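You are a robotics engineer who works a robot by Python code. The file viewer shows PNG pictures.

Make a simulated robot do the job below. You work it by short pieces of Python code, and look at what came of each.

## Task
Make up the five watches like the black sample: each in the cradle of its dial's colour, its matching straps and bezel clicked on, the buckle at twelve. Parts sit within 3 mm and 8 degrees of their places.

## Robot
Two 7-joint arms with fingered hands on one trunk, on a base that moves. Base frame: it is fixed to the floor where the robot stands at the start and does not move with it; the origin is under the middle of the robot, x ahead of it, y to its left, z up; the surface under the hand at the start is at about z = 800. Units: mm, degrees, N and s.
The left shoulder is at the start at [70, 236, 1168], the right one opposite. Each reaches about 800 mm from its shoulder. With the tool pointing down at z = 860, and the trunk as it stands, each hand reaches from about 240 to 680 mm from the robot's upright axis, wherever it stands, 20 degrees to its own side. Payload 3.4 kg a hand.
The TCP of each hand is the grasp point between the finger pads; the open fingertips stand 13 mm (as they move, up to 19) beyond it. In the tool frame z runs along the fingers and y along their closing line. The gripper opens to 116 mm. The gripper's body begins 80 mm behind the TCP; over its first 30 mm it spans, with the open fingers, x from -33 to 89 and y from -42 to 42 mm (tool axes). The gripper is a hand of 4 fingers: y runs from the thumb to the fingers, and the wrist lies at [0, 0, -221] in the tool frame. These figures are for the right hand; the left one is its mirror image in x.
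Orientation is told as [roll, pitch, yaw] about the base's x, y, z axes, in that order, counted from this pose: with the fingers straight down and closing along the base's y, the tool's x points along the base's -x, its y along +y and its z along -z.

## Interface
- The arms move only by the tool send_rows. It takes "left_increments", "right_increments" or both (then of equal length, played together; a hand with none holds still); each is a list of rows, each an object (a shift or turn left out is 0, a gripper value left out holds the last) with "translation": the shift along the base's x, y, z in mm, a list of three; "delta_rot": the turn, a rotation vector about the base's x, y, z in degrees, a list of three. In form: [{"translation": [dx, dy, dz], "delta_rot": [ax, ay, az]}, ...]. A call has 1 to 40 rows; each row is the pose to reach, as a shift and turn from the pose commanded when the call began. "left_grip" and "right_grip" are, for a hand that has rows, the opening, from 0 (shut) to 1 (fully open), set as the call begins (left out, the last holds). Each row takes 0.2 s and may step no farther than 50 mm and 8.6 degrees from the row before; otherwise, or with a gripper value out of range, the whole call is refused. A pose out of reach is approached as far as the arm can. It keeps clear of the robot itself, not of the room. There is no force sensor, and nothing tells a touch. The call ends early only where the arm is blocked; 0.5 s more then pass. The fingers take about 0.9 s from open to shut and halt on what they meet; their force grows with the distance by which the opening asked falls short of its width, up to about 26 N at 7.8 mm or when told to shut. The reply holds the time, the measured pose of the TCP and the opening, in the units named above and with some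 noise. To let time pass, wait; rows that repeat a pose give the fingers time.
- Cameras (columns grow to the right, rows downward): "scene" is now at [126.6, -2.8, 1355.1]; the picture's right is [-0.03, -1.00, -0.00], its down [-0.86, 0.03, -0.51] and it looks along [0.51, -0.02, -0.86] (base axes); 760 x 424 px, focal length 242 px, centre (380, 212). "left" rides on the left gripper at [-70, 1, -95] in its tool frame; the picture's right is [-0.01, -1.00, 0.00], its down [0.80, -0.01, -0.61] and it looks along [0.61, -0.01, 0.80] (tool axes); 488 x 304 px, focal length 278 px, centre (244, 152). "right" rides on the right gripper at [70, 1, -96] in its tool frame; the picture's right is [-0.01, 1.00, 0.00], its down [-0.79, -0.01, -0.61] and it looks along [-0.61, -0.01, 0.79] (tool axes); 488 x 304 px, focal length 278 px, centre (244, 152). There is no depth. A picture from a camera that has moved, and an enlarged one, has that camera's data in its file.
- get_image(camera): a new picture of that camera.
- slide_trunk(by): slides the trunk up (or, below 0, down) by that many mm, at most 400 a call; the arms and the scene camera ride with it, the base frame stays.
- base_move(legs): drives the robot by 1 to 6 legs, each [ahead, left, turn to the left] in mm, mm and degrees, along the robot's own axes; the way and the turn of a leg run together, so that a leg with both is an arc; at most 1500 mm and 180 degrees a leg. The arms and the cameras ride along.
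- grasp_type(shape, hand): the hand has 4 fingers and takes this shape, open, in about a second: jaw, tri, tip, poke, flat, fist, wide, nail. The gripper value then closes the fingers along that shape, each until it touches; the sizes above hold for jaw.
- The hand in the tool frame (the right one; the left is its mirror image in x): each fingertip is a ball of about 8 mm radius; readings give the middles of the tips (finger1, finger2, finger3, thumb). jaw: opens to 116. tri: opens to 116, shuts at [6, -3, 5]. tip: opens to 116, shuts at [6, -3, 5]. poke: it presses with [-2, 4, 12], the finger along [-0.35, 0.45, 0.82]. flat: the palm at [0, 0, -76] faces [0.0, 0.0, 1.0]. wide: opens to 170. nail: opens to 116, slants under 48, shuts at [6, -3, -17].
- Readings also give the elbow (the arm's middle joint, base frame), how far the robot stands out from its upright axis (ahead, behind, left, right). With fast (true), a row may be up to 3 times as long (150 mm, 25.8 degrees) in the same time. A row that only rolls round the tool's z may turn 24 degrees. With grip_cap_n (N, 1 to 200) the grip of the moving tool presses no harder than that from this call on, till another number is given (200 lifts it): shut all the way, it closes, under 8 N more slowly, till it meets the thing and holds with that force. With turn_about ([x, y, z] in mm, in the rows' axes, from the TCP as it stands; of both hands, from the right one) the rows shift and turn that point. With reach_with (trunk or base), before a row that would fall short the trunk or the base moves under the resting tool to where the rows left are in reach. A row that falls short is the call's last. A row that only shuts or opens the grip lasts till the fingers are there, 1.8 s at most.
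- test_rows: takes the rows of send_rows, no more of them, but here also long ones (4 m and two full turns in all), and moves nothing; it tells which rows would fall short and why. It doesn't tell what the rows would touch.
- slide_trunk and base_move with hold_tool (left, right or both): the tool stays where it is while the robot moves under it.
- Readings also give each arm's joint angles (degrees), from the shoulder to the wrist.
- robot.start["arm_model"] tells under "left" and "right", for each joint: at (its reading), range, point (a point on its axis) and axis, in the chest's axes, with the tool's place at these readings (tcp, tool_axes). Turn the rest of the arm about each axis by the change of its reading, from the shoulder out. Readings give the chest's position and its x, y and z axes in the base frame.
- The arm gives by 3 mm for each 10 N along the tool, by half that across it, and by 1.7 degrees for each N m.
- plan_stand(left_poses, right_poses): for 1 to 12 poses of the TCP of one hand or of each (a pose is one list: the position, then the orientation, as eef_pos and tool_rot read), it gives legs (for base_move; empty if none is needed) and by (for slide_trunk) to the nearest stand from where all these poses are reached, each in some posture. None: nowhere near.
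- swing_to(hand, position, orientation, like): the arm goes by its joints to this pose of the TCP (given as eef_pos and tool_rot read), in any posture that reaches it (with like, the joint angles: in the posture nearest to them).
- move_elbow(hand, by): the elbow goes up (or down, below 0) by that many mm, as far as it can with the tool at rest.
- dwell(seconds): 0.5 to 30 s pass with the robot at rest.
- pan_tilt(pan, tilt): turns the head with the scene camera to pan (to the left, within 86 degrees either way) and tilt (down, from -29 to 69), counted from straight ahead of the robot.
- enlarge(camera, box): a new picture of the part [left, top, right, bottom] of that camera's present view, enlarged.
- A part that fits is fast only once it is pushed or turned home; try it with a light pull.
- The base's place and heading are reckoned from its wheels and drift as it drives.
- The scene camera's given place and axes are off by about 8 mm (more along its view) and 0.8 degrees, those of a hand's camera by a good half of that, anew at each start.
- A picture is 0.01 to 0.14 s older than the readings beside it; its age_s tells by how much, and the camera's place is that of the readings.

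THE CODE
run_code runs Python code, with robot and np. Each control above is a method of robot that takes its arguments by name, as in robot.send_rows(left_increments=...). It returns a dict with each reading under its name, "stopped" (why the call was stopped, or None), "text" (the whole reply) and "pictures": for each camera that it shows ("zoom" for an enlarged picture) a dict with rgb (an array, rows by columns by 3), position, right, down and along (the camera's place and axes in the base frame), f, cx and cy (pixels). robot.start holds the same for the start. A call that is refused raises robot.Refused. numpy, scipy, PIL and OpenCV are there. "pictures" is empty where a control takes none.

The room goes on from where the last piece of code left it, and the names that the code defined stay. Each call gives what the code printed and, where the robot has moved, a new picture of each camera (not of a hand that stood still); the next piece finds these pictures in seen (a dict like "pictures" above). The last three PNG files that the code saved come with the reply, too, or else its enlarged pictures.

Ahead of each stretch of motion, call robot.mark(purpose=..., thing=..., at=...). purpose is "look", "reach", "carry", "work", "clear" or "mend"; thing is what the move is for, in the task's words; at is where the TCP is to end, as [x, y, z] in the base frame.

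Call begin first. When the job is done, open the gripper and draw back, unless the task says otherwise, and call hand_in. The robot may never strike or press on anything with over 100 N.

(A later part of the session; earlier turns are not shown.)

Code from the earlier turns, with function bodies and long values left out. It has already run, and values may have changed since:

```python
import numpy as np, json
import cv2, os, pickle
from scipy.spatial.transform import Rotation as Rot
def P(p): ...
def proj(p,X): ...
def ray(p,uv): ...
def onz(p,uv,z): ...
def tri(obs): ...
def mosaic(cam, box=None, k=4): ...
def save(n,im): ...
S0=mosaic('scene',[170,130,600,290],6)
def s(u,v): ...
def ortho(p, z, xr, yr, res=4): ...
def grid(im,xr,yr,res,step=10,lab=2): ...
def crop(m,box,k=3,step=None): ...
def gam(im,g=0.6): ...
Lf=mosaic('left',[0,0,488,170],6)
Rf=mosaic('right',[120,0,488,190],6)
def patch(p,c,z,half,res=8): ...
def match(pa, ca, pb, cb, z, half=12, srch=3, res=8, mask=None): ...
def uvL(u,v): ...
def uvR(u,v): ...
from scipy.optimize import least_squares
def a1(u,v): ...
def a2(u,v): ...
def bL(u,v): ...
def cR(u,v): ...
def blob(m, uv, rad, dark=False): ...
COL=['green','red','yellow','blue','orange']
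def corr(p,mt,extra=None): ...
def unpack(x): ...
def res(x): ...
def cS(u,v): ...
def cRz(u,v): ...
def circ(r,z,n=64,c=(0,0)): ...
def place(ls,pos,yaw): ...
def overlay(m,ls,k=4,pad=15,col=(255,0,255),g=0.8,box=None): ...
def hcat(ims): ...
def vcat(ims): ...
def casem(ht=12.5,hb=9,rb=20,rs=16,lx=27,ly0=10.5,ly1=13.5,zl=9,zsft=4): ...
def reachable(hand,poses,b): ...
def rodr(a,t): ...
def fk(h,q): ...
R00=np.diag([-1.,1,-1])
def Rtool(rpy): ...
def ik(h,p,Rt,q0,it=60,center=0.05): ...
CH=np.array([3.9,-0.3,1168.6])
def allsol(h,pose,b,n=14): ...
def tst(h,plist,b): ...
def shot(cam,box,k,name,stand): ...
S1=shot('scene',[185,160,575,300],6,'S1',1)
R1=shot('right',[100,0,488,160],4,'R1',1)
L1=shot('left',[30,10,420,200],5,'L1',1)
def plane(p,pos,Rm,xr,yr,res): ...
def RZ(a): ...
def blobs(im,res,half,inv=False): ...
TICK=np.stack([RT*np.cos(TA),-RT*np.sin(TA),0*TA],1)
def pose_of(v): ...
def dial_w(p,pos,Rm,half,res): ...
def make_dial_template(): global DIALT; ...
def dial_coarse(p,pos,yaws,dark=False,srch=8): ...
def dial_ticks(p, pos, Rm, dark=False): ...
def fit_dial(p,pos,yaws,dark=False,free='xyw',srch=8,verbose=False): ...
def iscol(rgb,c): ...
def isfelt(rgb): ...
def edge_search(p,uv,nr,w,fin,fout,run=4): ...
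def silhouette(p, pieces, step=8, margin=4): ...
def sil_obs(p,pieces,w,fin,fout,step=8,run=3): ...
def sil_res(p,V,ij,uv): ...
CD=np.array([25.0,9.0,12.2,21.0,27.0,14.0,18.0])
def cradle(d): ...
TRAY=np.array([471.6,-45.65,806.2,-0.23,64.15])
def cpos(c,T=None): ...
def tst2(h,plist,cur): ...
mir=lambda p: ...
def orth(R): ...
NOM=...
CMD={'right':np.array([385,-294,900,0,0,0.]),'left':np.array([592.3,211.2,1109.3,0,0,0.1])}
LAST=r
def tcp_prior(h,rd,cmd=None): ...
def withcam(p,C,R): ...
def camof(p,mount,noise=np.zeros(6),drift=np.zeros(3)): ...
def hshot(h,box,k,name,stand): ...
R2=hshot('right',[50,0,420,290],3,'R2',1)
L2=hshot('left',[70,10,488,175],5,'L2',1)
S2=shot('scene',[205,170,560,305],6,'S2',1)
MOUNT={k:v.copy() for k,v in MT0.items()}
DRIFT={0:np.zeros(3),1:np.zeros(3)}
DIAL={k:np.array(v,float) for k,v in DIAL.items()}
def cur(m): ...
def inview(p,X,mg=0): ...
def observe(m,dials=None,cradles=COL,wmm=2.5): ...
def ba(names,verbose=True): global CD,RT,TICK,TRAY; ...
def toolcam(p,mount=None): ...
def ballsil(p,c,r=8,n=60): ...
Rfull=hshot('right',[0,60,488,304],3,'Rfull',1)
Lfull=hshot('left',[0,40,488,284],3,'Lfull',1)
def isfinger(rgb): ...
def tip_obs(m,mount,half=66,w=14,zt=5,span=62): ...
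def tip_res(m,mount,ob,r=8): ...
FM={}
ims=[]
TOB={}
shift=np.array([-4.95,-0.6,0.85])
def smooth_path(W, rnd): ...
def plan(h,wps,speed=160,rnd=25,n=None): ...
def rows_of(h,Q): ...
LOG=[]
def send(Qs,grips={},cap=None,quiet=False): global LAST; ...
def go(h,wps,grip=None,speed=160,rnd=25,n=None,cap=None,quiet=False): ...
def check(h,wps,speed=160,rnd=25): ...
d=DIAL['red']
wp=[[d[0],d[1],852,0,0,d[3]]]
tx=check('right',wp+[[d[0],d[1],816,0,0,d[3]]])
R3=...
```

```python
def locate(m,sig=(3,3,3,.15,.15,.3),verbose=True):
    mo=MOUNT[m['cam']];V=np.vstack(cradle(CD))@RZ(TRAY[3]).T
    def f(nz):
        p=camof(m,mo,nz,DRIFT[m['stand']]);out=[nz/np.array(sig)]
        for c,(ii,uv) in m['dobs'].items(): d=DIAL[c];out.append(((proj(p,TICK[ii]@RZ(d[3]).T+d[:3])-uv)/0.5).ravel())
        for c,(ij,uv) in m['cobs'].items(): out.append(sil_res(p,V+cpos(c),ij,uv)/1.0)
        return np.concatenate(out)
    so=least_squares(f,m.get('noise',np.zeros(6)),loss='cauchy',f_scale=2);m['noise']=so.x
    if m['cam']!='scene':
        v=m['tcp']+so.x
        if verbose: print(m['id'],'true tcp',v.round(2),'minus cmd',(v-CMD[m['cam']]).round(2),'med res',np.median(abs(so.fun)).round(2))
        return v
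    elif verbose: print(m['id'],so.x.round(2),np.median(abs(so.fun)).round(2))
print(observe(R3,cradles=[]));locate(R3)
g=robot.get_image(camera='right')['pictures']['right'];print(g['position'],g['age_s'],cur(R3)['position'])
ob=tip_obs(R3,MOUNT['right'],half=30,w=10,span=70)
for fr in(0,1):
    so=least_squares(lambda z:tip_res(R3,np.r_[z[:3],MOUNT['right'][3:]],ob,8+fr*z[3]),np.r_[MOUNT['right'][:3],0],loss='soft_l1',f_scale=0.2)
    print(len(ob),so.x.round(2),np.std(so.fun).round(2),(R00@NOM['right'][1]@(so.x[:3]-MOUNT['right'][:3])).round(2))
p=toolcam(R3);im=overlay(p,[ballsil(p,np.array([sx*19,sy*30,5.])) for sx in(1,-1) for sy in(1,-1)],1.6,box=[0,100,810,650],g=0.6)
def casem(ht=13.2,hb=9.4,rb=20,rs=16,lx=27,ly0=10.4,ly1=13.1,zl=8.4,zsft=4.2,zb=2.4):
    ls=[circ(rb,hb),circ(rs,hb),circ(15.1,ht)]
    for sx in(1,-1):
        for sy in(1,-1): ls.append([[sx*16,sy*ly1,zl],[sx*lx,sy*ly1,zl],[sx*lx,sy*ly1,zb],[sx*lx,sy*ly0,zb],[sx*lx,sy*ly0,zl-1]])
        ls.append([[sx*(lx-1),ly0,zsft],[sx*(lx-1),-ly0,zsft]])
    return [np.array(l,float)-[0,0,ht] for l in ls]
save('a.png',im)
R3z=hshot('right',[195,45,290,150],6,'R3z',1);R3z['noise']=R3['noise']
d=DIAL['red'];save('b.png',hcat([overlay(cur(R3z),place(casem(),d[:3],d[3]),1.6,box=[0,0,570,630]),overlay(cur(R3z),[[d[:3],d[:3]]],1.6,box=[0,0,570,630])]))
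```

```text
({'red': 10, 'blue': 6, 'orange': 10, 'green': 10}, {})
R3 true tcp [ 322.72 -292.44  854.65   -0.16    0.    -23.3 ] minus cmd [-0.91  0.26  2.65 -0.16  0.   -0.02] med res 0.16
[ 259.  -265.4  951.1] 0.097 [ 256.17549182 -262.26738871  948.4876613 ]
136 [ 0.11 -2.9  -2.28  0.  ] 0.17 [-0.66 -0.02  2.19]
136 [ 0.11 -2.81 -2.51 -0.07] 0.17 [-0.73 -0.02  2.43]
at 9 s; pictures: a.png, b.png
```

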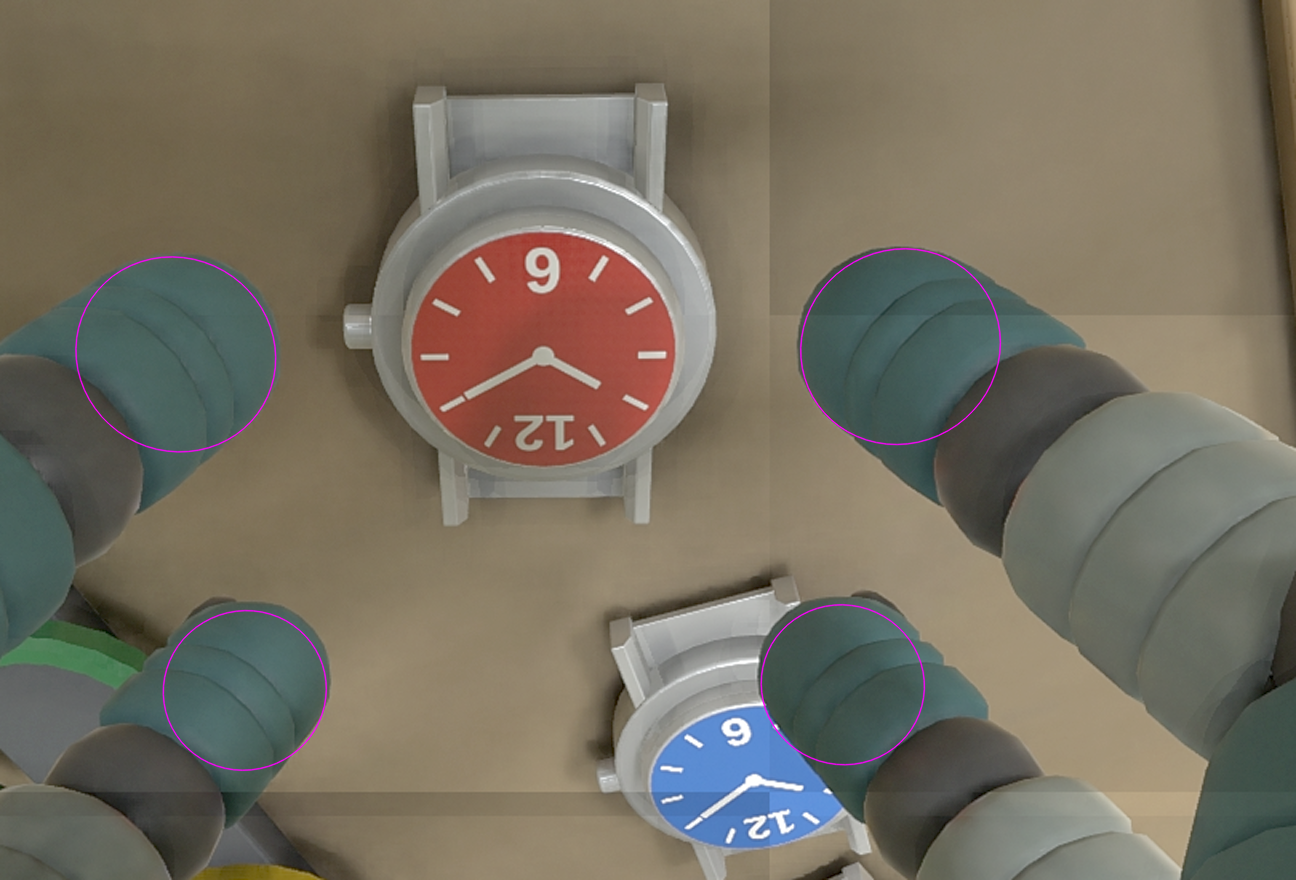

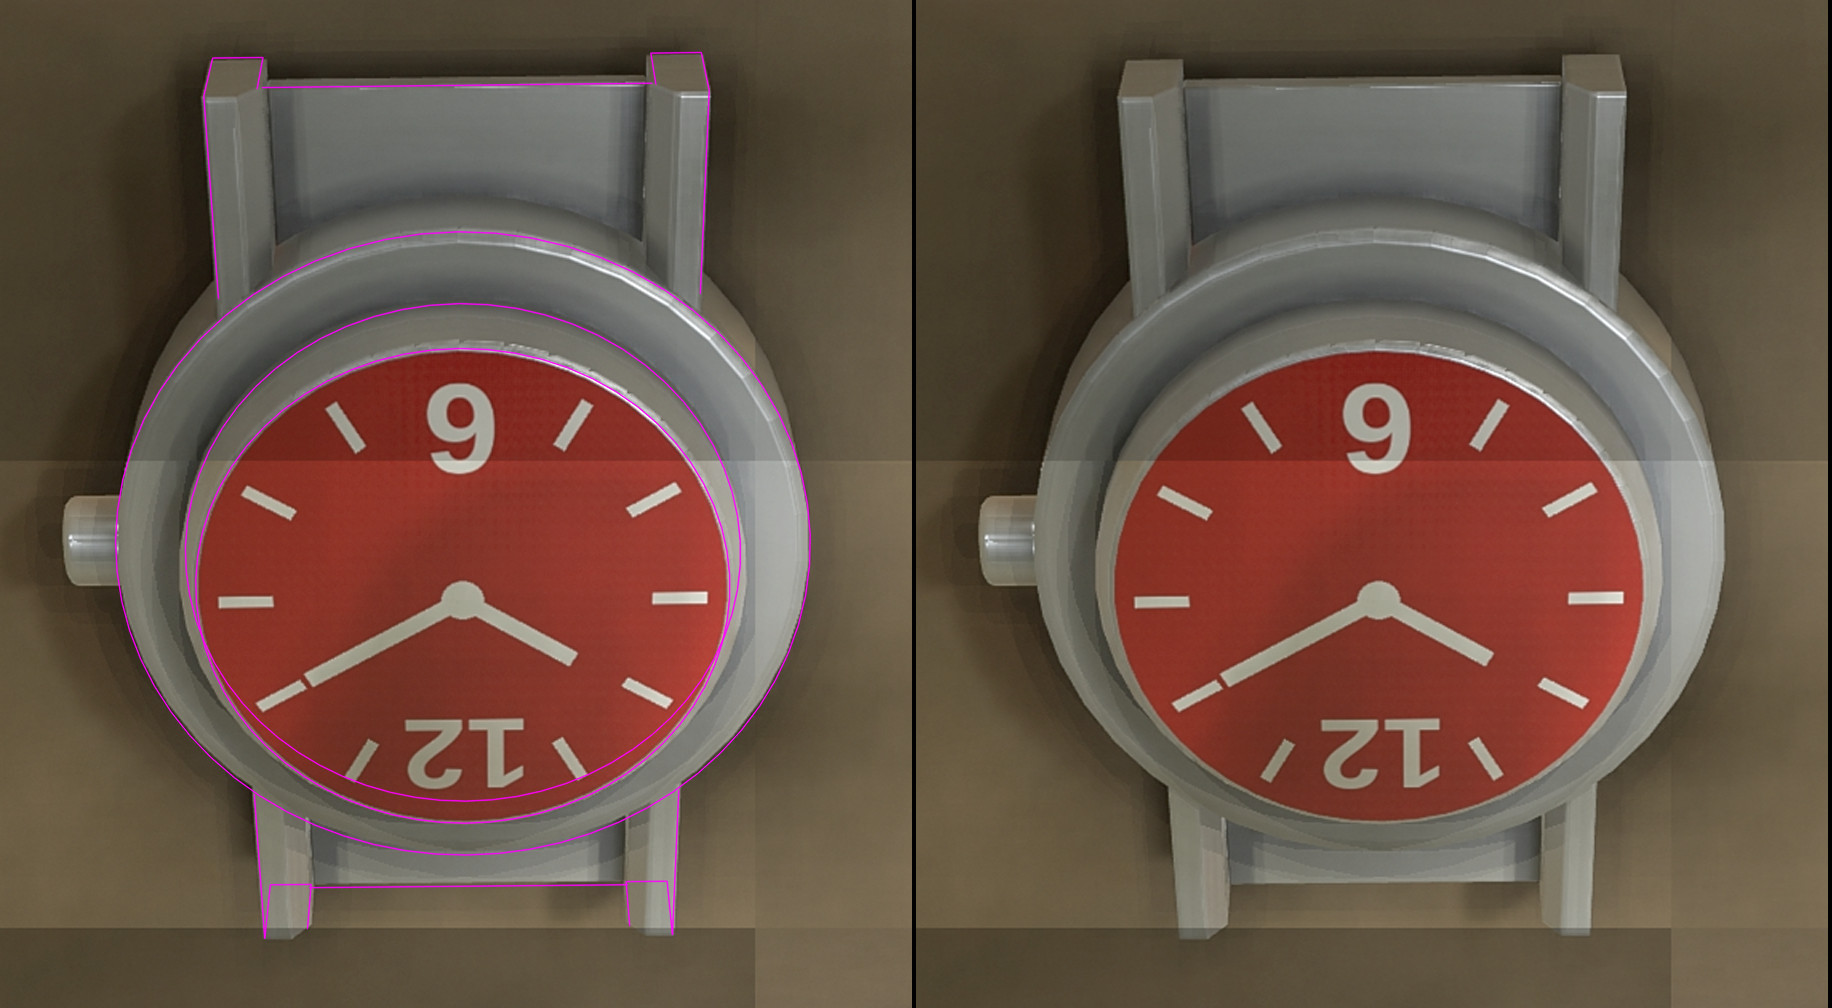

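```python
FREF=hshot('right',[130,75,365,200],6,'FREF',1)
r=go('right',[[324.1,-293.0,813.3-2.65,0,0,-23.3]],speed=70)
F2=hshot('right',[130,75,365,200],6,'F2',1)
R4=hshot('right',[160,60,340,290],3,'R4',1)
print(observe(R4,cradles=[]));locate(R4)
def tipshift(A,B,half=30):
    p=toolcam(A);out=[]
    for sx in(1,-1):
        for sy in(1,-1):
            c=np.array([sx*19,sy*half,5.]);uv=proj(p,ballsil(p,c,8,90));cen=proj(p,c);d=proj(p,c+[0,-0.3*sy,1])-cen;d/=np.linalg.norm(d)
            nr=uv-cen;nr/=np.linalg.norm(nr,axis=1,keepdims=True);k=nr@d>np.cos(np.radians(85))
            ta=edge_search(A,uv[k],nr[k],22,isfinger,lambda x:~isfinger(x),4);tb=edge_search(B,uv[k],nr[k],22,isfinger,lambda x:~isfinger(x),4)
            ok=~np.isnan(ta+tb)
            if ok.sum()<8: out.append(None);continue
            Jm=np.stack([proj(p,c+e)-cen for e in([0,1,0],[0,0,1])],1)
            so=least_squares(lambda z:nr[k][ok]@Jm@z-(tb-ta)[ok],[0,0],loss='soft_l1');out.append(so.x.round(2))
    return out
print(tipshift(FREF,F2))
save('a.png',vcat([gam(FREF['rgb']),gam(F2['rgb'])]))
```

```text
right t 10.2 cmd [ 324.1 -293.   810.6    0.     0.   -23.3] err [-1.9  1.   2.8 -0.1  0.   0. ] w 43.6 tips [[19.2, 29.3, 5.4], [-19.3, 30.0, 4.7], [-18.9, -30.2, 4.8], [19.3, -30.1, 5.1]]
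({'red': 10, 'blue': 10}, {})
R4 true tcp [ 322.9  -292.67  814.21   -0.1     0.    -23.26] minus cmd [-1.2   0.33  3.56 -0.1   0.    0.04] med res 0.19
[array([ 0.33, -0.16]), array([-0.23,  0.07]), array([ 0.29, -0.21]), None]
at 10 s; pictures: scene, right, a.png
```

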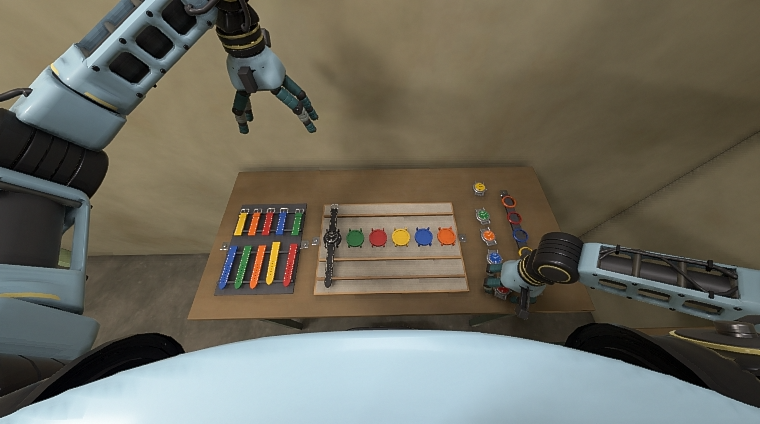

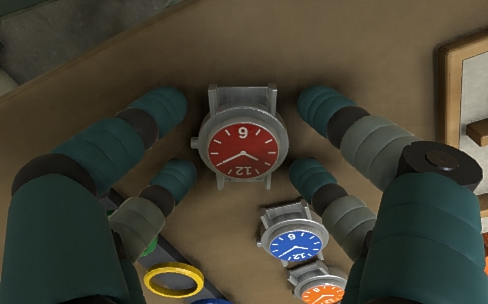

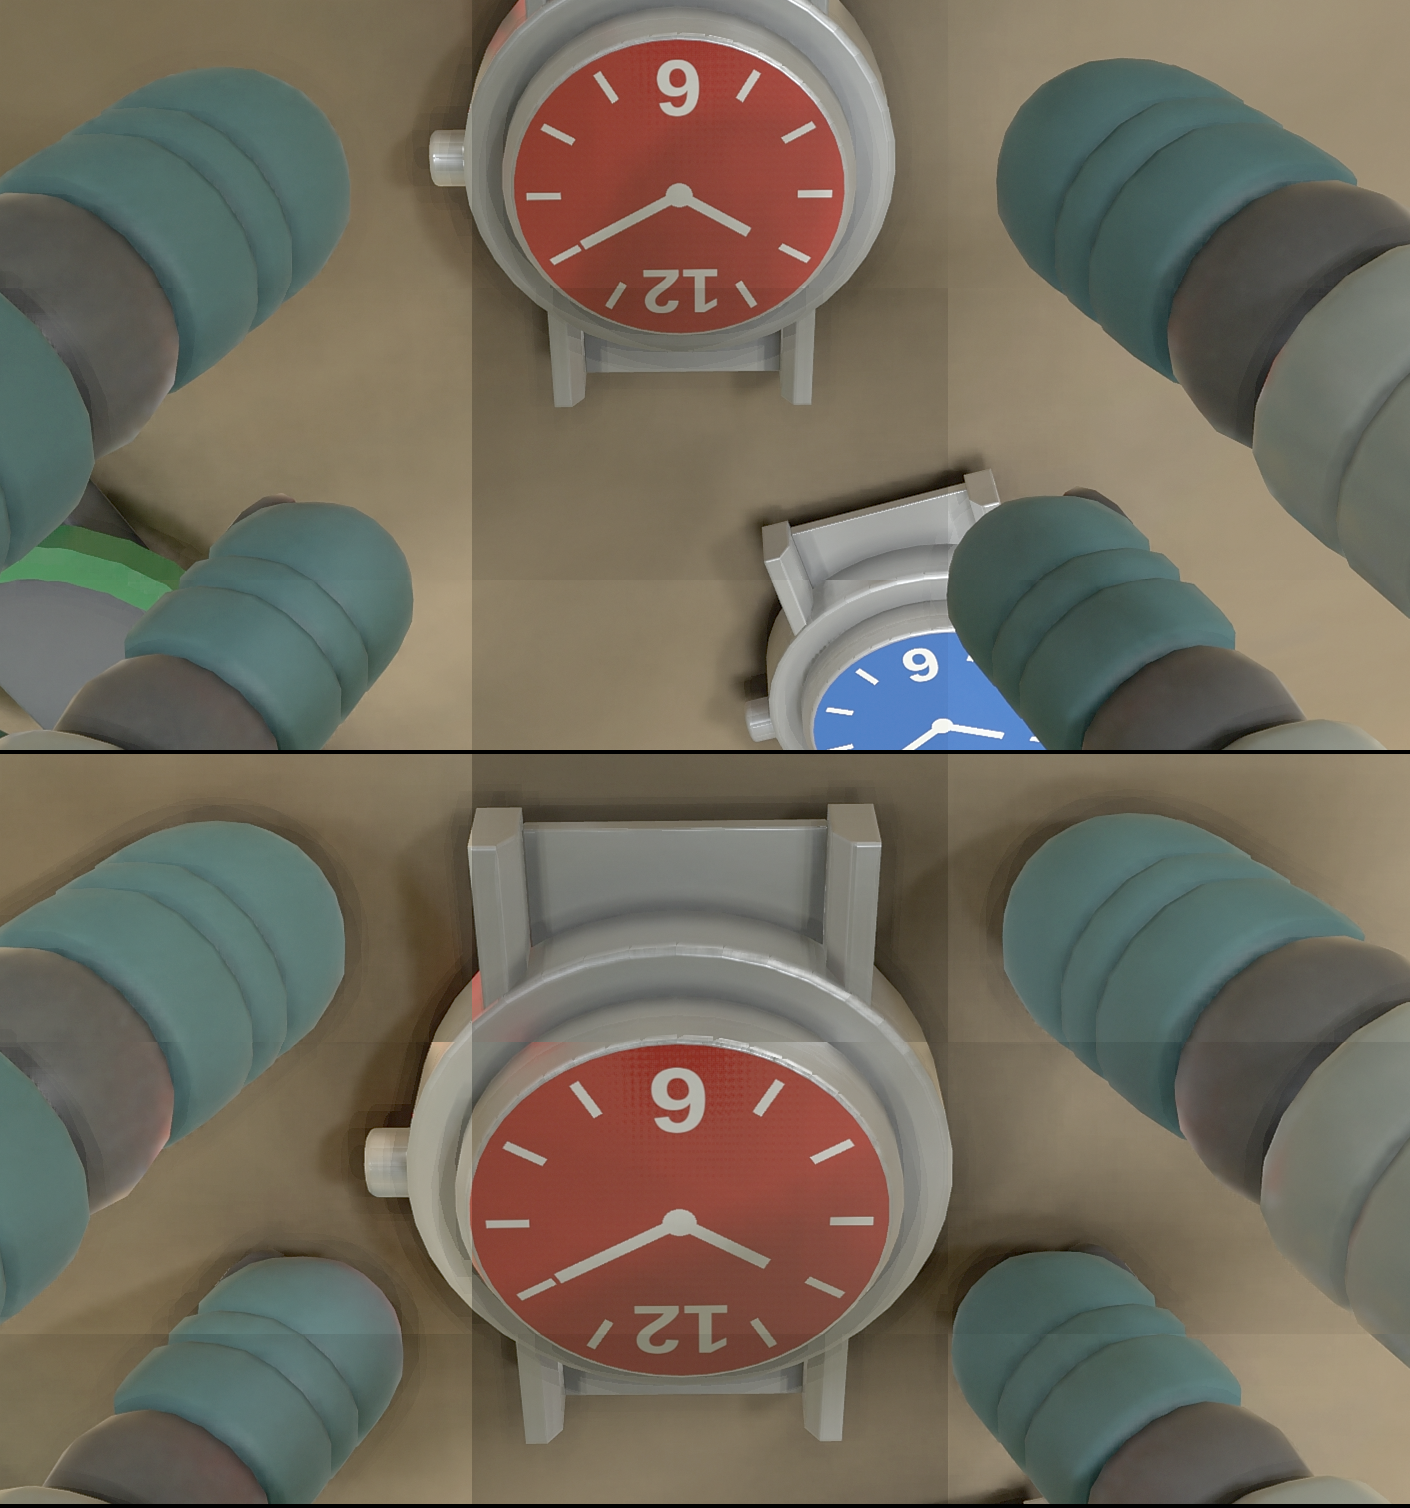

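```python
r=go('right',[[324.4,-293.0,813.7]],n=1)
r=go('right',[CMD['right']],grip=0,n=1,cap=10)
def inhand_dial(m,c,guess=(0,0,2)):
    # dial pose in an upright frame at the TCP (base axes at yaw 0)
    q=dict(m);q['tcp']=np.zeros(6);p=camof(q,MOUNT[m['cam']])
    v,ob,sc_,e=fit_dial(p,[guess[0],guess[1],-guess[2]],[-4,-2,0,2,4],c=='yellow','all',5)
    print('in hand',c,v.round(2),len(ob),round(e,2));return v
R5=hshot('right',[130,60,365,290],4,'R5',1)
print(observe(R5,dials=['blue','orange'],cradles=[]));locate(R5)
IH=inhand_dial(R5,'red')
save('a.png',gam(R5['rgb']))
```

```text
right t 10.7 cmd [ 324.4 -293.   813.7    0.     0.   -23.3] err [ 0.4 -0.9  0.8 -0.2  0.1  0. ] w 43.7 tips [[19.2, 29.3, 5.4], [-19.3, 30.0, 4.7], [-18.9, -30.2, 4.8], [19.3, -30.1, 5.1]]
right t 12.3 cmd [ 324.4 -293.   813.7    0.     0.   -23.3] err [ 0.4 -1.1  0.9 -0.2  0.1  0. ] w 23.9 tips [[18.8, 19.4, 5.0], [-18.7, 19.5, 4.5], [-18.5, -17.8, 3.8], [19.6, -18.1, 4.0]]
({'blue': 10}, {})
R5 true tcp [ 324.03 -293.12  814.39   -0.17    0.06  -23.35] minus cmd [-0.37 -0.12  0.69 -0.17  0.06 -0.05] med res 0.11
in hand red [-0.48  0.73  0.07 -0.48  0.1  -0.55] 10 0.15
at 12 s; pictures: scene, right, a.png
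```

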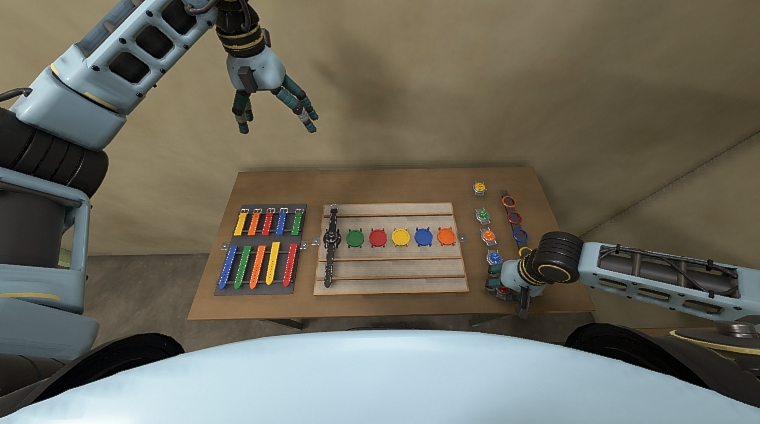

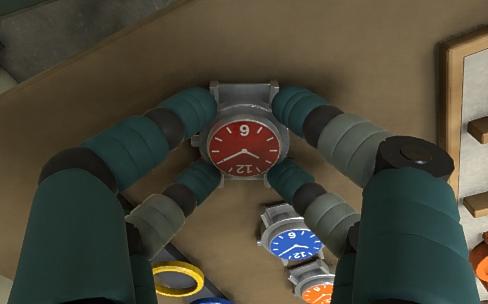

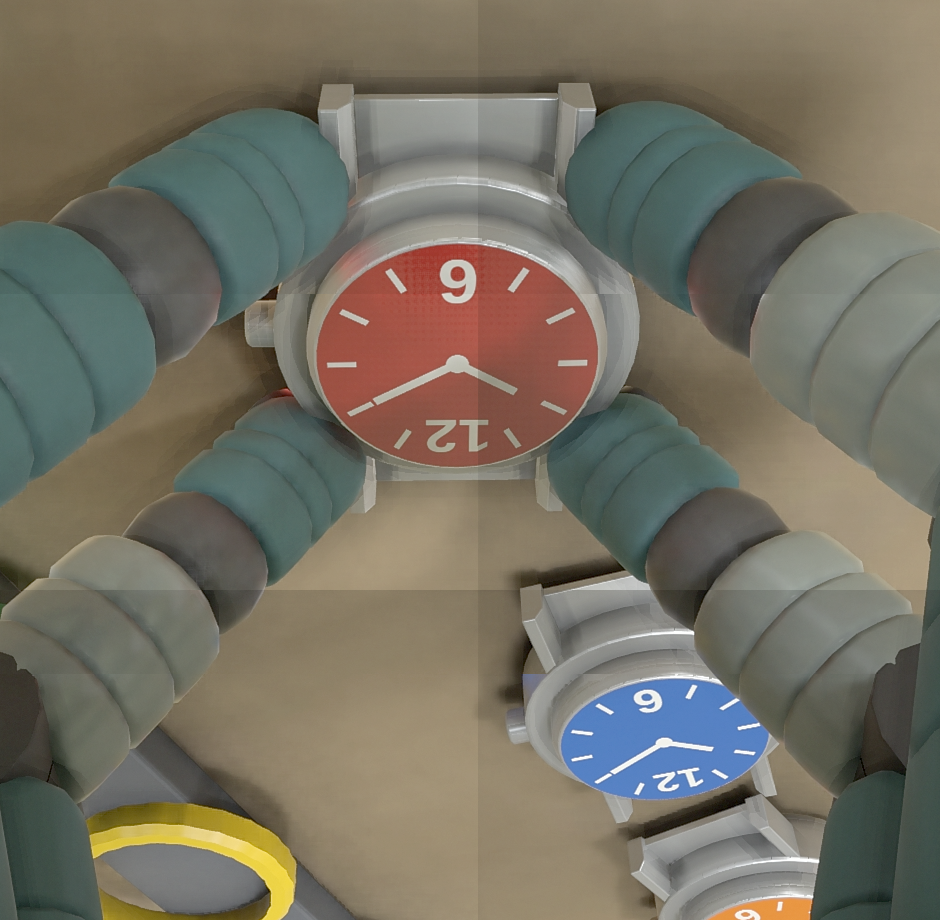

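```python
def target_for(ih,pos,yaw):
    # TCP pose that puts a thing with in-hand pose ih at pos, yaw (hand upright)
    w=yaw-ih[5];return np.r_[np.array(pos)-RZ(w)@ih[:3],0,0,w]
ZD=DIAL['black'][2]
T=target_for(IH,[*cpos('red')[:2],ZD],TRAY[3]);print(T)
c0=CMD['right'].copy()
wp=[[c0[0],c0[1],856,0,0,c0[5]],[T[0],T[1],862,0,0,T[5]],[T[0],T[1],842,0,0,T[5]]]
tx=check('right',wp);print(tx)
if tx.startswith('every row'):
    robot.mark(purpose='carry',thing='red watch case to the red cradle',at=[float(x) for x in T[:3]])
    r=go('right',wp,speed=170,rnd=30);print(r['right_joint angles'],r['chest position'])
    R6=hshot('right',[0,40,488,260],3,'R6',1)
    print(observe(R6,dials=['black'],wmm=4));locate(R6)
    print(observe(R6,dials=['black'],wmm=1));locate(R6)
    IH=inhand_dial(R6,'red')
    save('a.png',gam(R6['rgb'],0.8))
```

```text
[466.63310544  17.71698763 828.03077117   0.           0.           0.41669542]
every row is in reach
right fingertips at the last pose, as now bent (base frame): [[447.0, 37.0, 837.0], [485.0, 37.0, 838.0], [486.0, 0.0, 838.0], [448.0, 0.0, 838.0]]
right t 16.8 cmd [466.6  17.7 842.    0.    0.    0.4] err [ 0.9 -0.2  0.9  0.1  0.1 -0.2] w 0.0 tips [[19.1, 6.0, 3.4], [-18.9, 6.6, 3.8], [-18.7, -5.2, 4.7], [19.5, -5.2, 3.8]]
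[44.3, 14.9, -71.4, 93.5, 46.2, -95.1, -21.2] [74.3, 20.9, 1243.6]
({}, {'green': 19, 'red': 26, 'yellow': 12, 'blue': 24})
R6 true tcp [467.83  17.54 842.15   0.05  -0.11   0.18] minus cmd [ 1.2  -0.17  0.15  0.05 -0.11 -0.24] med res 0.19
({}, {'green': 16, 'red': 28, 'yellow': 13, 'blue': 23})
R6 true tcp [467.86  17.51 842.15   0.05  -0.06   0.19] minus cmd [ 1.22 -0.2   0.15  0.05 -0.06 -0.23] med res 0.21
in hand red [ 4.39  3.11 -2.    0.    0.    4.  ] 0 9
at 17 s; pictures: scene, right, a.png
```

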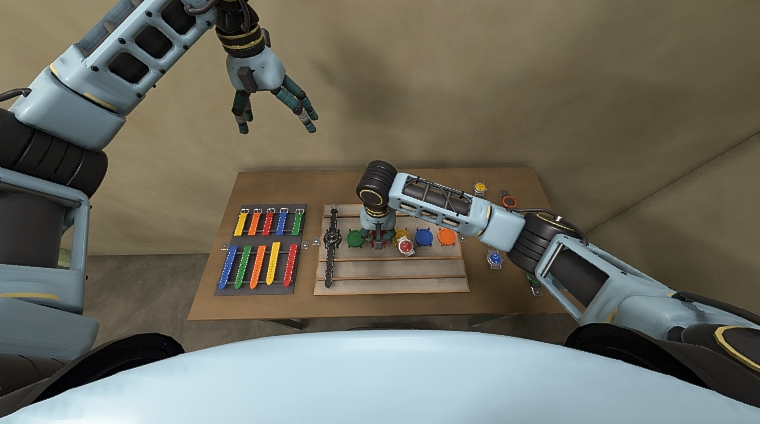

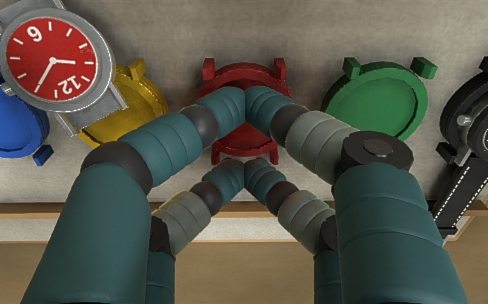

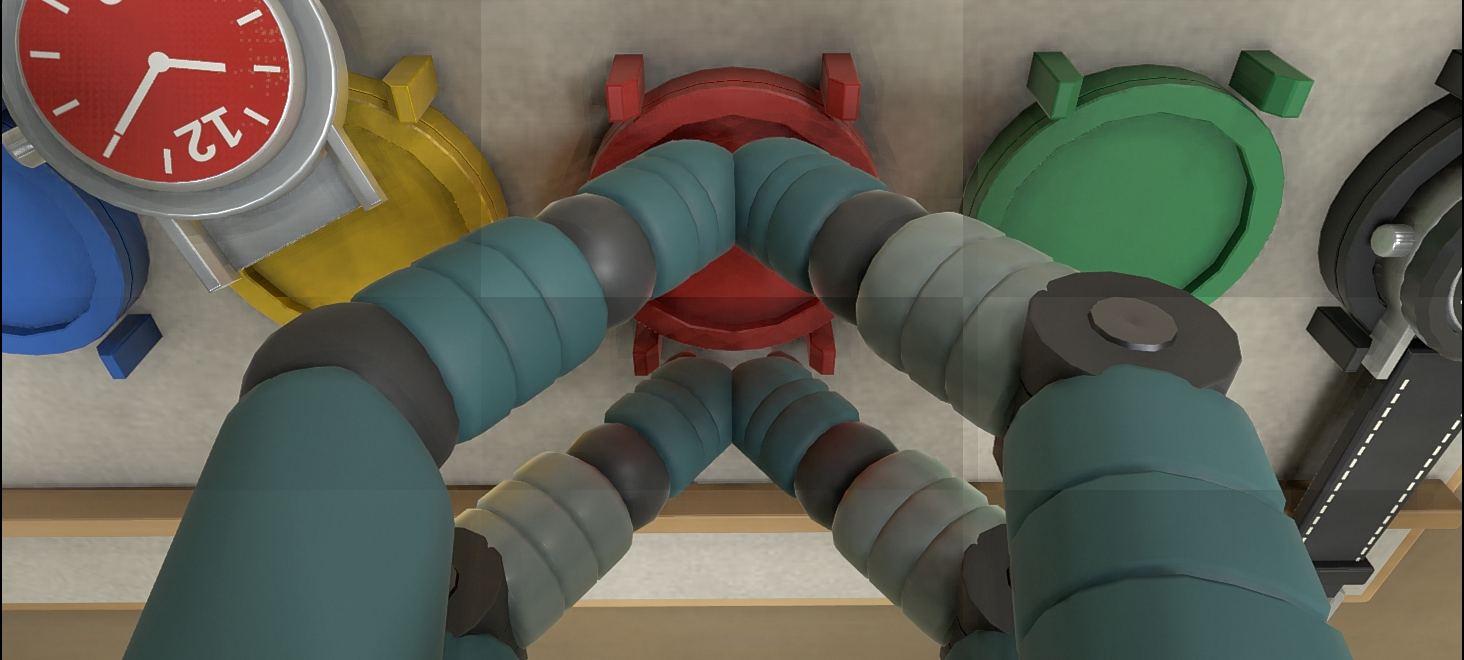

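```python
S3=shot('scene',[375,215,445,270],6,'S3',1)
L3=hshot('left',[380,60,488,150],6,'L3',1)
R7=hshot('right',[0,0,190,170],4,'R7',1);R7['noise']=R6['noise']
p=cur(R7);g=onz(p,(158*4/3,(62/3+40)*4),830);print(g)
v,ob,sc_,e=fit_dial(p,g,range(-60,60,4),False,'all',6);print(v.round(2),len(ob),sc_,e)
save('a.png',hcat([crop(S3,[0,0,420,330],2.2),crop(L3,[0,0,648,540],1.4)]))
save('b.png',gam(R7['rgb'],0.8))
```

```text
[432.27685085 -54.99532016 830.        ]
[431.97 -54.67 830.     0.     0.    16.  ] 0 0.5891395 9
at 17 s; pictures: a.png, b.png
```

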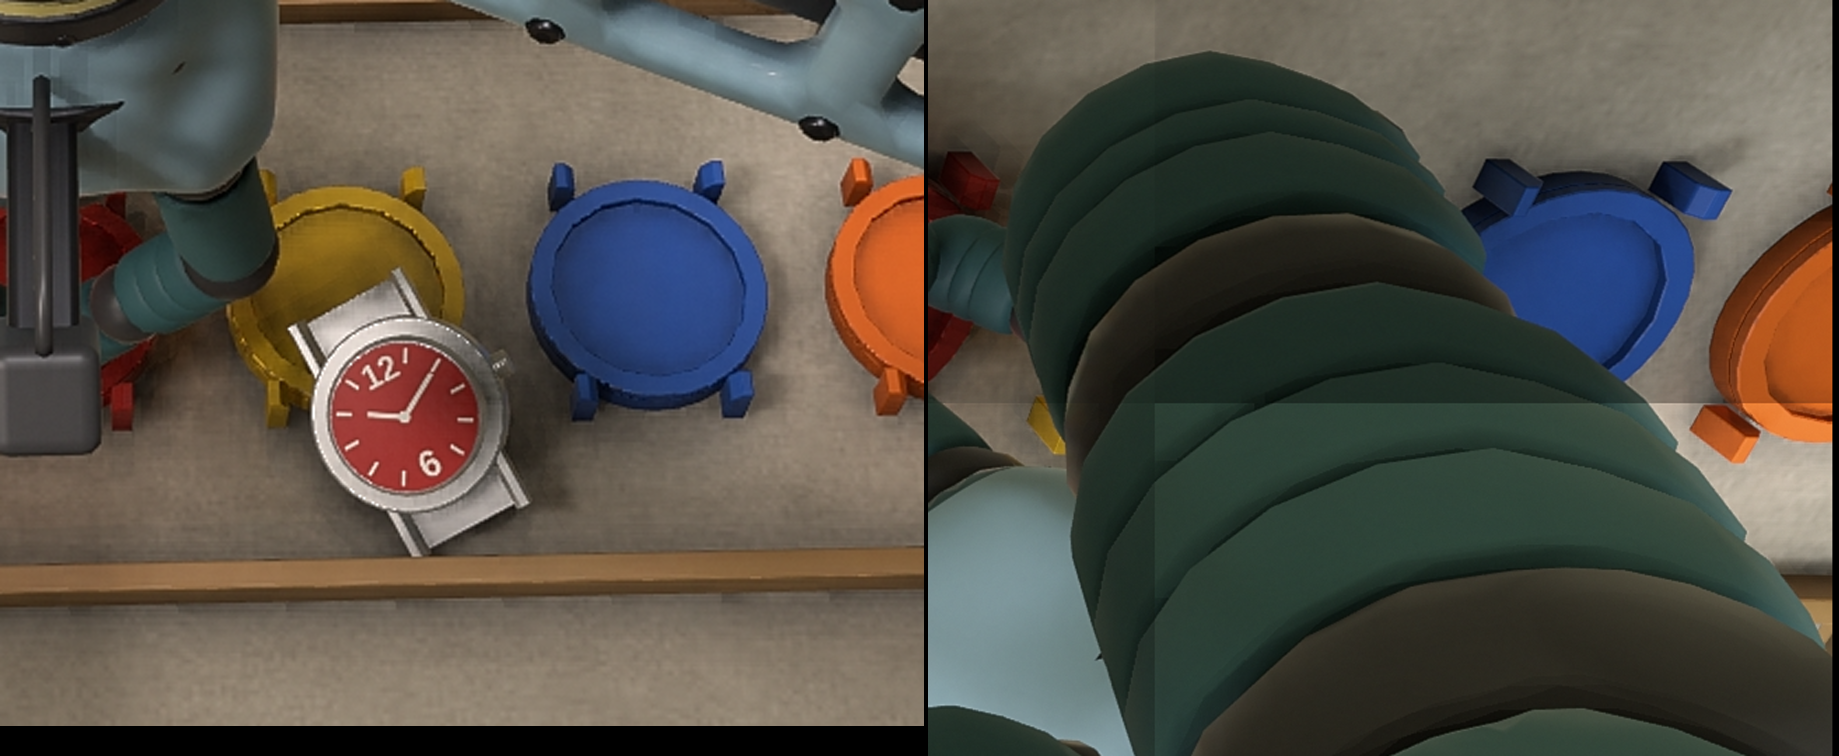

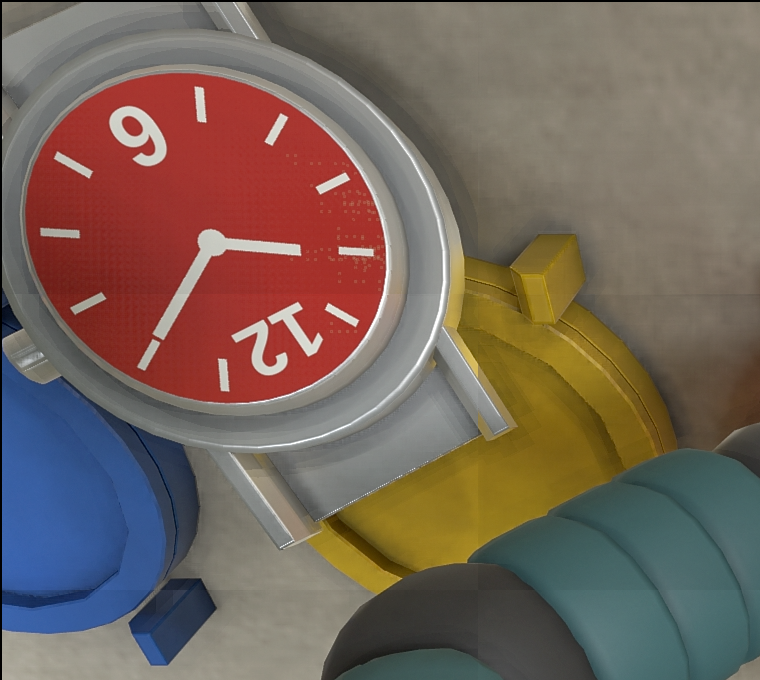

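```python
uv=np.array([(224,374),(148,354),(88,303),(60,233),(73,165),(200,104),(276,129),(332,184),(356,251),(342,315)],float)
p=cur(R7)
def f(v): ps,Rm=pose_of(v);return (proj(p,TICK@Rm.T+ps)-uv).ravel()
best=min((least_squares(f,[432,-55,830,a,b_,28]) for a in(-25,0,25) for b_ in(-25,0,25)),key=lambda s_:s_.cost);v=best.x;print(v.round(2),best.cost)
for it in range(2):
    ob=dial_ticks(p,*pose_of(v));ii=[o[0] for o in ob];u2=np.array([o[1] for o in ob])
    so=least_squares(lambda v:(proj(p,TICK[ii]@pose_of(v)[1].T+v[:3])-u2).ravel(),v);v=so.x;print(v.round(2),len(ii),so.cost)
VRED=v.copy();ps,Rm=pose_of(v);print('normal',Rm[:,2].round(3),'tilt',np.degrees(np.arccos(Rm[2,2])).round(1))
print(observe(S3,dials=[],wmm=3));locate(S3)
ls=[np.asarray(l)@Rm.T+ps for l in casem()+[circ(19,-13.2)]]
save('a.png',hcat([overlay(cur(S3),ls,4,pad=50),overlay(p,ls,1.2,box=[0,0,760,680])]))
for sx in(1,-1):
    for sy in(1,-1):
        print(sx,sy,'ball',(Rm@[sx*19,sy*19,-6.5]+ps).round(1),'open',(Rm@[sx*19,sy*28,-6.5]+ps).round(1),'lug end',(Rm@[sx*27,sy*13,-10.8]+ps).round(1))
print(cpos('yellow'),cpos('blue'))
```

```text
[431.86 -54.1  831.07 -25.62 -17.17  27.96] 1.4144142801776856
[431.81 -53.92 831.31 -25.46 -17.49  28.09] 10 0.3525257561455963
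[431.8  -53.9  831.34 -25.44 -17.52  28.12] 10 0.39604140921860725
normal [-0.442  0.251  0.861] tilt 30.6
({}, {'yellow': 27, 'blue': 40, 'orange': 23})
S3 [-0.37 -0.17  0.01  0.02 -0.   -0.03] 0.12
1 1 ball [444.7 -30.7 823.7] open [441.9 -23.  820. ] lug end [455.2 -33.3 824.8]
1 -1 ball [456.6 -63.3 839.2] open [459.4 -71.  842.9] lug end [463.3 -55.6 835.5]
-1 1 ball [412.8 -47.8 812.2] open [410.  -40.1 808.5] lug end [409.8 -57.6 808.6]
-1 -1 ball [424.6 -80.4 827.8] open [427.4 -88.1 831.5] lug end [417.9 -79.9 819.2]
[465.9993454  -45.47594293 808.91666036] [ 465.85387968 -109.39918397  808.91666036]
at 17 s; pictures: a.png
```

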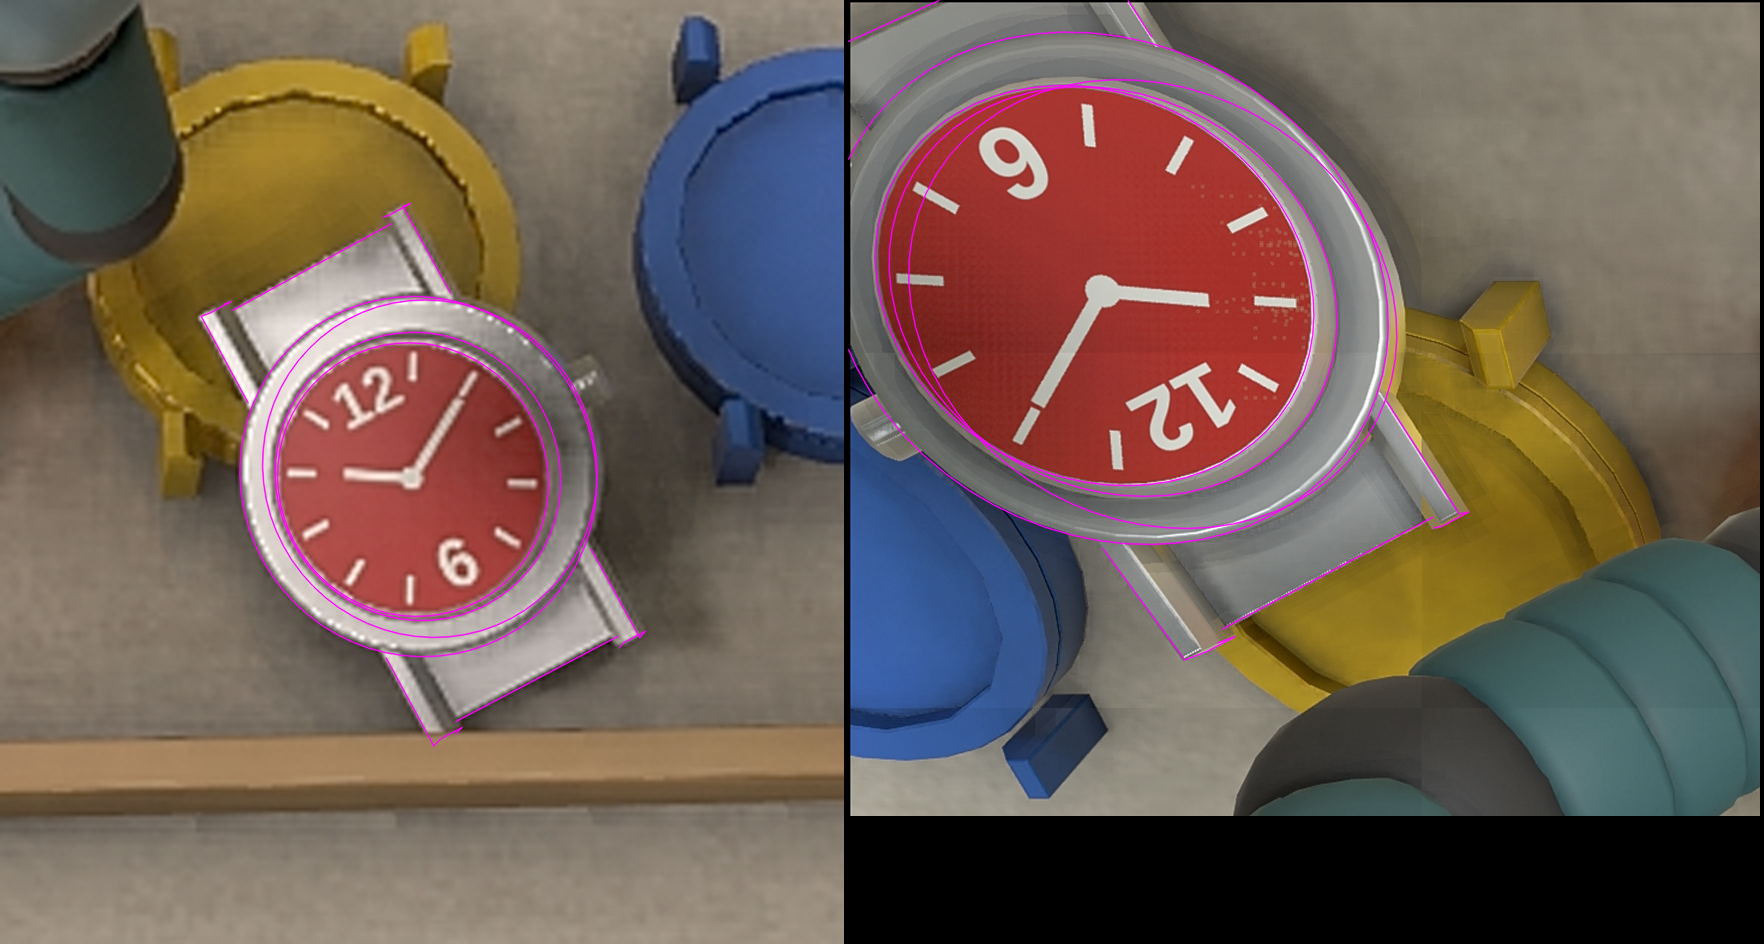

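```python
def onx(p,uv,x):
    C,d=ray(p,uv);return C+d*((x-C[0])/d[0])
p=toolcam(R3)
for n,uv in {'distal joint':(1055/1.6,440/1.6+100),'mid centre':(1165/1.6,560/1.6+100)}.items(): print('open44',n,onx(p,uv,19).round(1))
p=toolcam(R6)
for n,uv in {'distal joint':(868,255),'knuckle':(1120,385)}.items(): print('shut',n,onx(p,uv,19).round(1))
p=toolcam(R5)
for n,uv in {'distal joint':(775,265)}.items(): print('w24',n,onx(p,uv,19).round(1))
# rails: overlay guesses
for m in (S0,S1,S2,Lf,L1,L2,Rf,R1,R2): pass
RAILS={'far':(73.5,79.5),'mid':(-63.5,-57.5),'near':(-113.5,-107.5)};ZRAIL=10.2
def railm():
    ls=[]
    for a,b_ in RAILS.values():
        for x in(a,b_): ls.append([[x,-150,ZRAIL],[x,215,ZRAIL]]);ls.append([[x,-150,0],[x,215,0]])
    return place(ls,TRAY[:3],TRAY[3])
ims=[]
for m,k in((S1,4),(L1,2.5)):
    p=cur(m);row=[]
    for a,b_ in RAILS.values():
        c=proj(p,TRAY[:3]+[(a+b_)/2,165,5]).astype(int);w=int(160/k*1.6)
        row.append(overlay(p,railm(),k,box=[c[0]-w,c[1]-w//2,c[0]+w,c[1]+w//2]))
    ims.append(hcat(row))
save('a.png',vcat(ims))
```

```text
open44 distal joint [19.  38.6 -9.4]
open44 mid centre [ 19.   41.4 -24.1]
shut distal joint [19.  17.1 -9. ]
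shut knuckle [ 19.   38.4 -32.9]
w24 distal joint [ 19.   29.2 -10. ]
at 17 s; pictures: a.png
```

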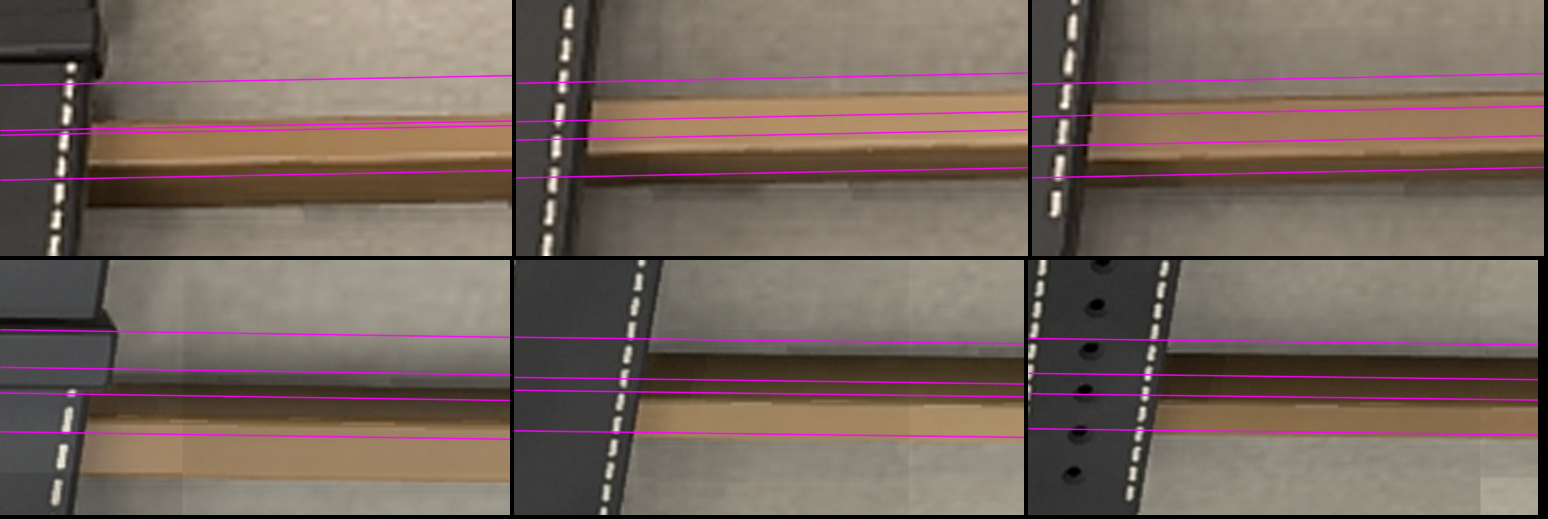

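```python
RAILS={'far':(69,74),'mid':(-64.5,-59.5),'near':(-114.5,-109.5)}
ps,Rm=pose_of(VRED)
def wallpt(phi,zc,r=28): return np.array([r*np.sin(np.radians(phi)),r*np.cos(np.radians(phi)),zc])
B1=Rm@wallpt(12,-5.4)+ps;B2=Rm@wallpt(203,-8)+ps
ya=(B1-B2)/np.linalg.norm(B1-B2);xa=np.cross(ya,[0,0,1]);xa/=np.linalg.norm(xa);za=np.cross(xa,ya)
Rh=np.stack([xa,ya,za],1)@Rot.from_euler('y',4,degrees=True).as_matrix()
tcp=(B1+B2)/2+Rh@[-19,0,5]
PICK=np.r_[tcp,Rot.from_matrix(Rh).as_euler('xyz',degrees=True)];print('pick',PICK.round(1),B1.round(1),B2.round(1))
def boxd(p,lo,hi): return np.linalg.norm(np.maximum(0,np.maximum(np.array(lo)-p,p-np.array(hi))))
def tray_clear(p):
    q=RZ(TRAY[3]).T@(p-TRAY[:3]);d={'felt':q[2]}
    for n,(a,b_) in RAILS.items(): d[n]=boxd(q,[a,-160,0],[b_,220,ZRAIL])
    for i,c in enumerate(['black']+COL):
        u=q-[0,-(i-3)*TRAY[4],0]
        d['rim'+c]=np.hypot(max(0,np.hypot(u[0],u[1])-CD[0]),max(0,u[2]-CD[1]))
        d['post'+c]=boxd(np.array([abs(u[0]),abs(u[1]),u[2]]),[CD[3],CD[5],0],[CD[4],CD[6],CD[2]])
    return sorted([(round(v-8,1),k) for k,v in d.items()])[:2]
def balls(v,w): ps_,R_=pose_of(v);return {(sx,sy):R_@[sx*19,sy*(w/2+8),-5]+ps_ for sx in(1,-1) for sy in(1,-1)}
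for w in(47,38):
    for k_,b_ in balls(PICK,w).items(): print(w,k_,b_.round(1),tray_clear(b_))
# level placement with the same grip
Rrel=Rm.T@Rh;trel=Rm.T@(tcp-ps)
PL=np.r_[np.r_[cpos('red')[:2],ZD+2]+trel,Rot.from_matrix(Rrel).as_euler('xyz',degrees=True)];print('place',PL.round(1))
for k_,b_ in balls(PL,38).items(): print(k_,b_.round(1),tray_clear(b_))
up=Rh[:,2]
pre=PICK+np.r_[up*28,0,0,0]
wp=[CMD['right']+[0,0,22,0,0,0],pre+np.r_[up*12,0,0,0],pre,PICK,PICK+[0,0,20,0,0,0],PL+[0,0,25,0,0,0],PL]
print(check('right',wp,speed=200,rnd=5))
b=np.array([70,20,75])
q,e,_=ik('right',PL[:3]-CH-b,Rtool(PL[3:]),LAST['right_joint angles'],80,0.3);print(q.round(0),e)
```

```text
pick [413.7 -55.7 830.6 -15.1   3.9   2.8] [430.6 -29.2 817.2] [434.2 -82.9 831.7]
47 (1, 1) [430.3 -25.7 816.3] [(np.float64(-0.6), 'felt'), (np.float64(1.0), 'postyellow')]
47 (1, -1) [434.4 -86.4 832.6] [(np.float64(5.2), 'postblue'), (np.float64(13.0), 'rimblue')]
47 (-1, 1) [392.5 -27.5 818.8] [(np.float64(1.1), 'mid'), (np.float64(1.9), 'felt')]
47 (-1, -1) [396.5 -88.2 835.2] [(np.float64(8.8), 'mid'), (np.float64(18.3), 'felt')]
38 (1, 1) [430.6 -30.  817.5] [(np.float64(0.5), 'felt'), (np.float64(0.5), 'postyellow')]
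38 (1, -1) [434.1 -82.1 831.5] [(np.float64(6.6), 'postblue'), (np.float64(13.8), 'postyellow')]
38 (-1, 1) [392.7 -31.9 820. ] [(np.float64(0.8), 'mid'), (np.float64(3.1), 'felt')]
38 (-1, -1) [396.2 -83.9 834. ] [(np.float64(7.8), 'mid'), (np.float64(17.1), 'felt')]
place [449.9  22.9 837.    3.1  29.1 -16. ]
(1, 1) [471.7  45.  824.7] [(np.float64(-0.1), 'rimred'), (np.float64(7.0), 'rimgreen')]
(1, -1) [455.5  -6.5 822.1] [(np.float64(-2.5), 'rimred'), (np.float64(5.0), 'postred')]
(-1, 1) [439.8  54.1 843.1] [(np.float64(16.2), 'postgreen'), (np.float64(20.1), 'postred')]
(-1, -1) [423.6   2.7 840.6] [(np.float64(16.9), 'postred'), (np.float64(19.4), 'mid')]
every row is in reach
right fingertips at the last pose, as now bent (base frame): [[434.0, 34.0, 843.0], [466.0, 25.0, 825.0], [463.0, 14.0, 824.0], [431.0, 23.0, 843.0]]
[ 60.  14. -86.  71.  92. -83. -19.] 2.6845182196251057e-13
at 17 s; pictures: scene
```

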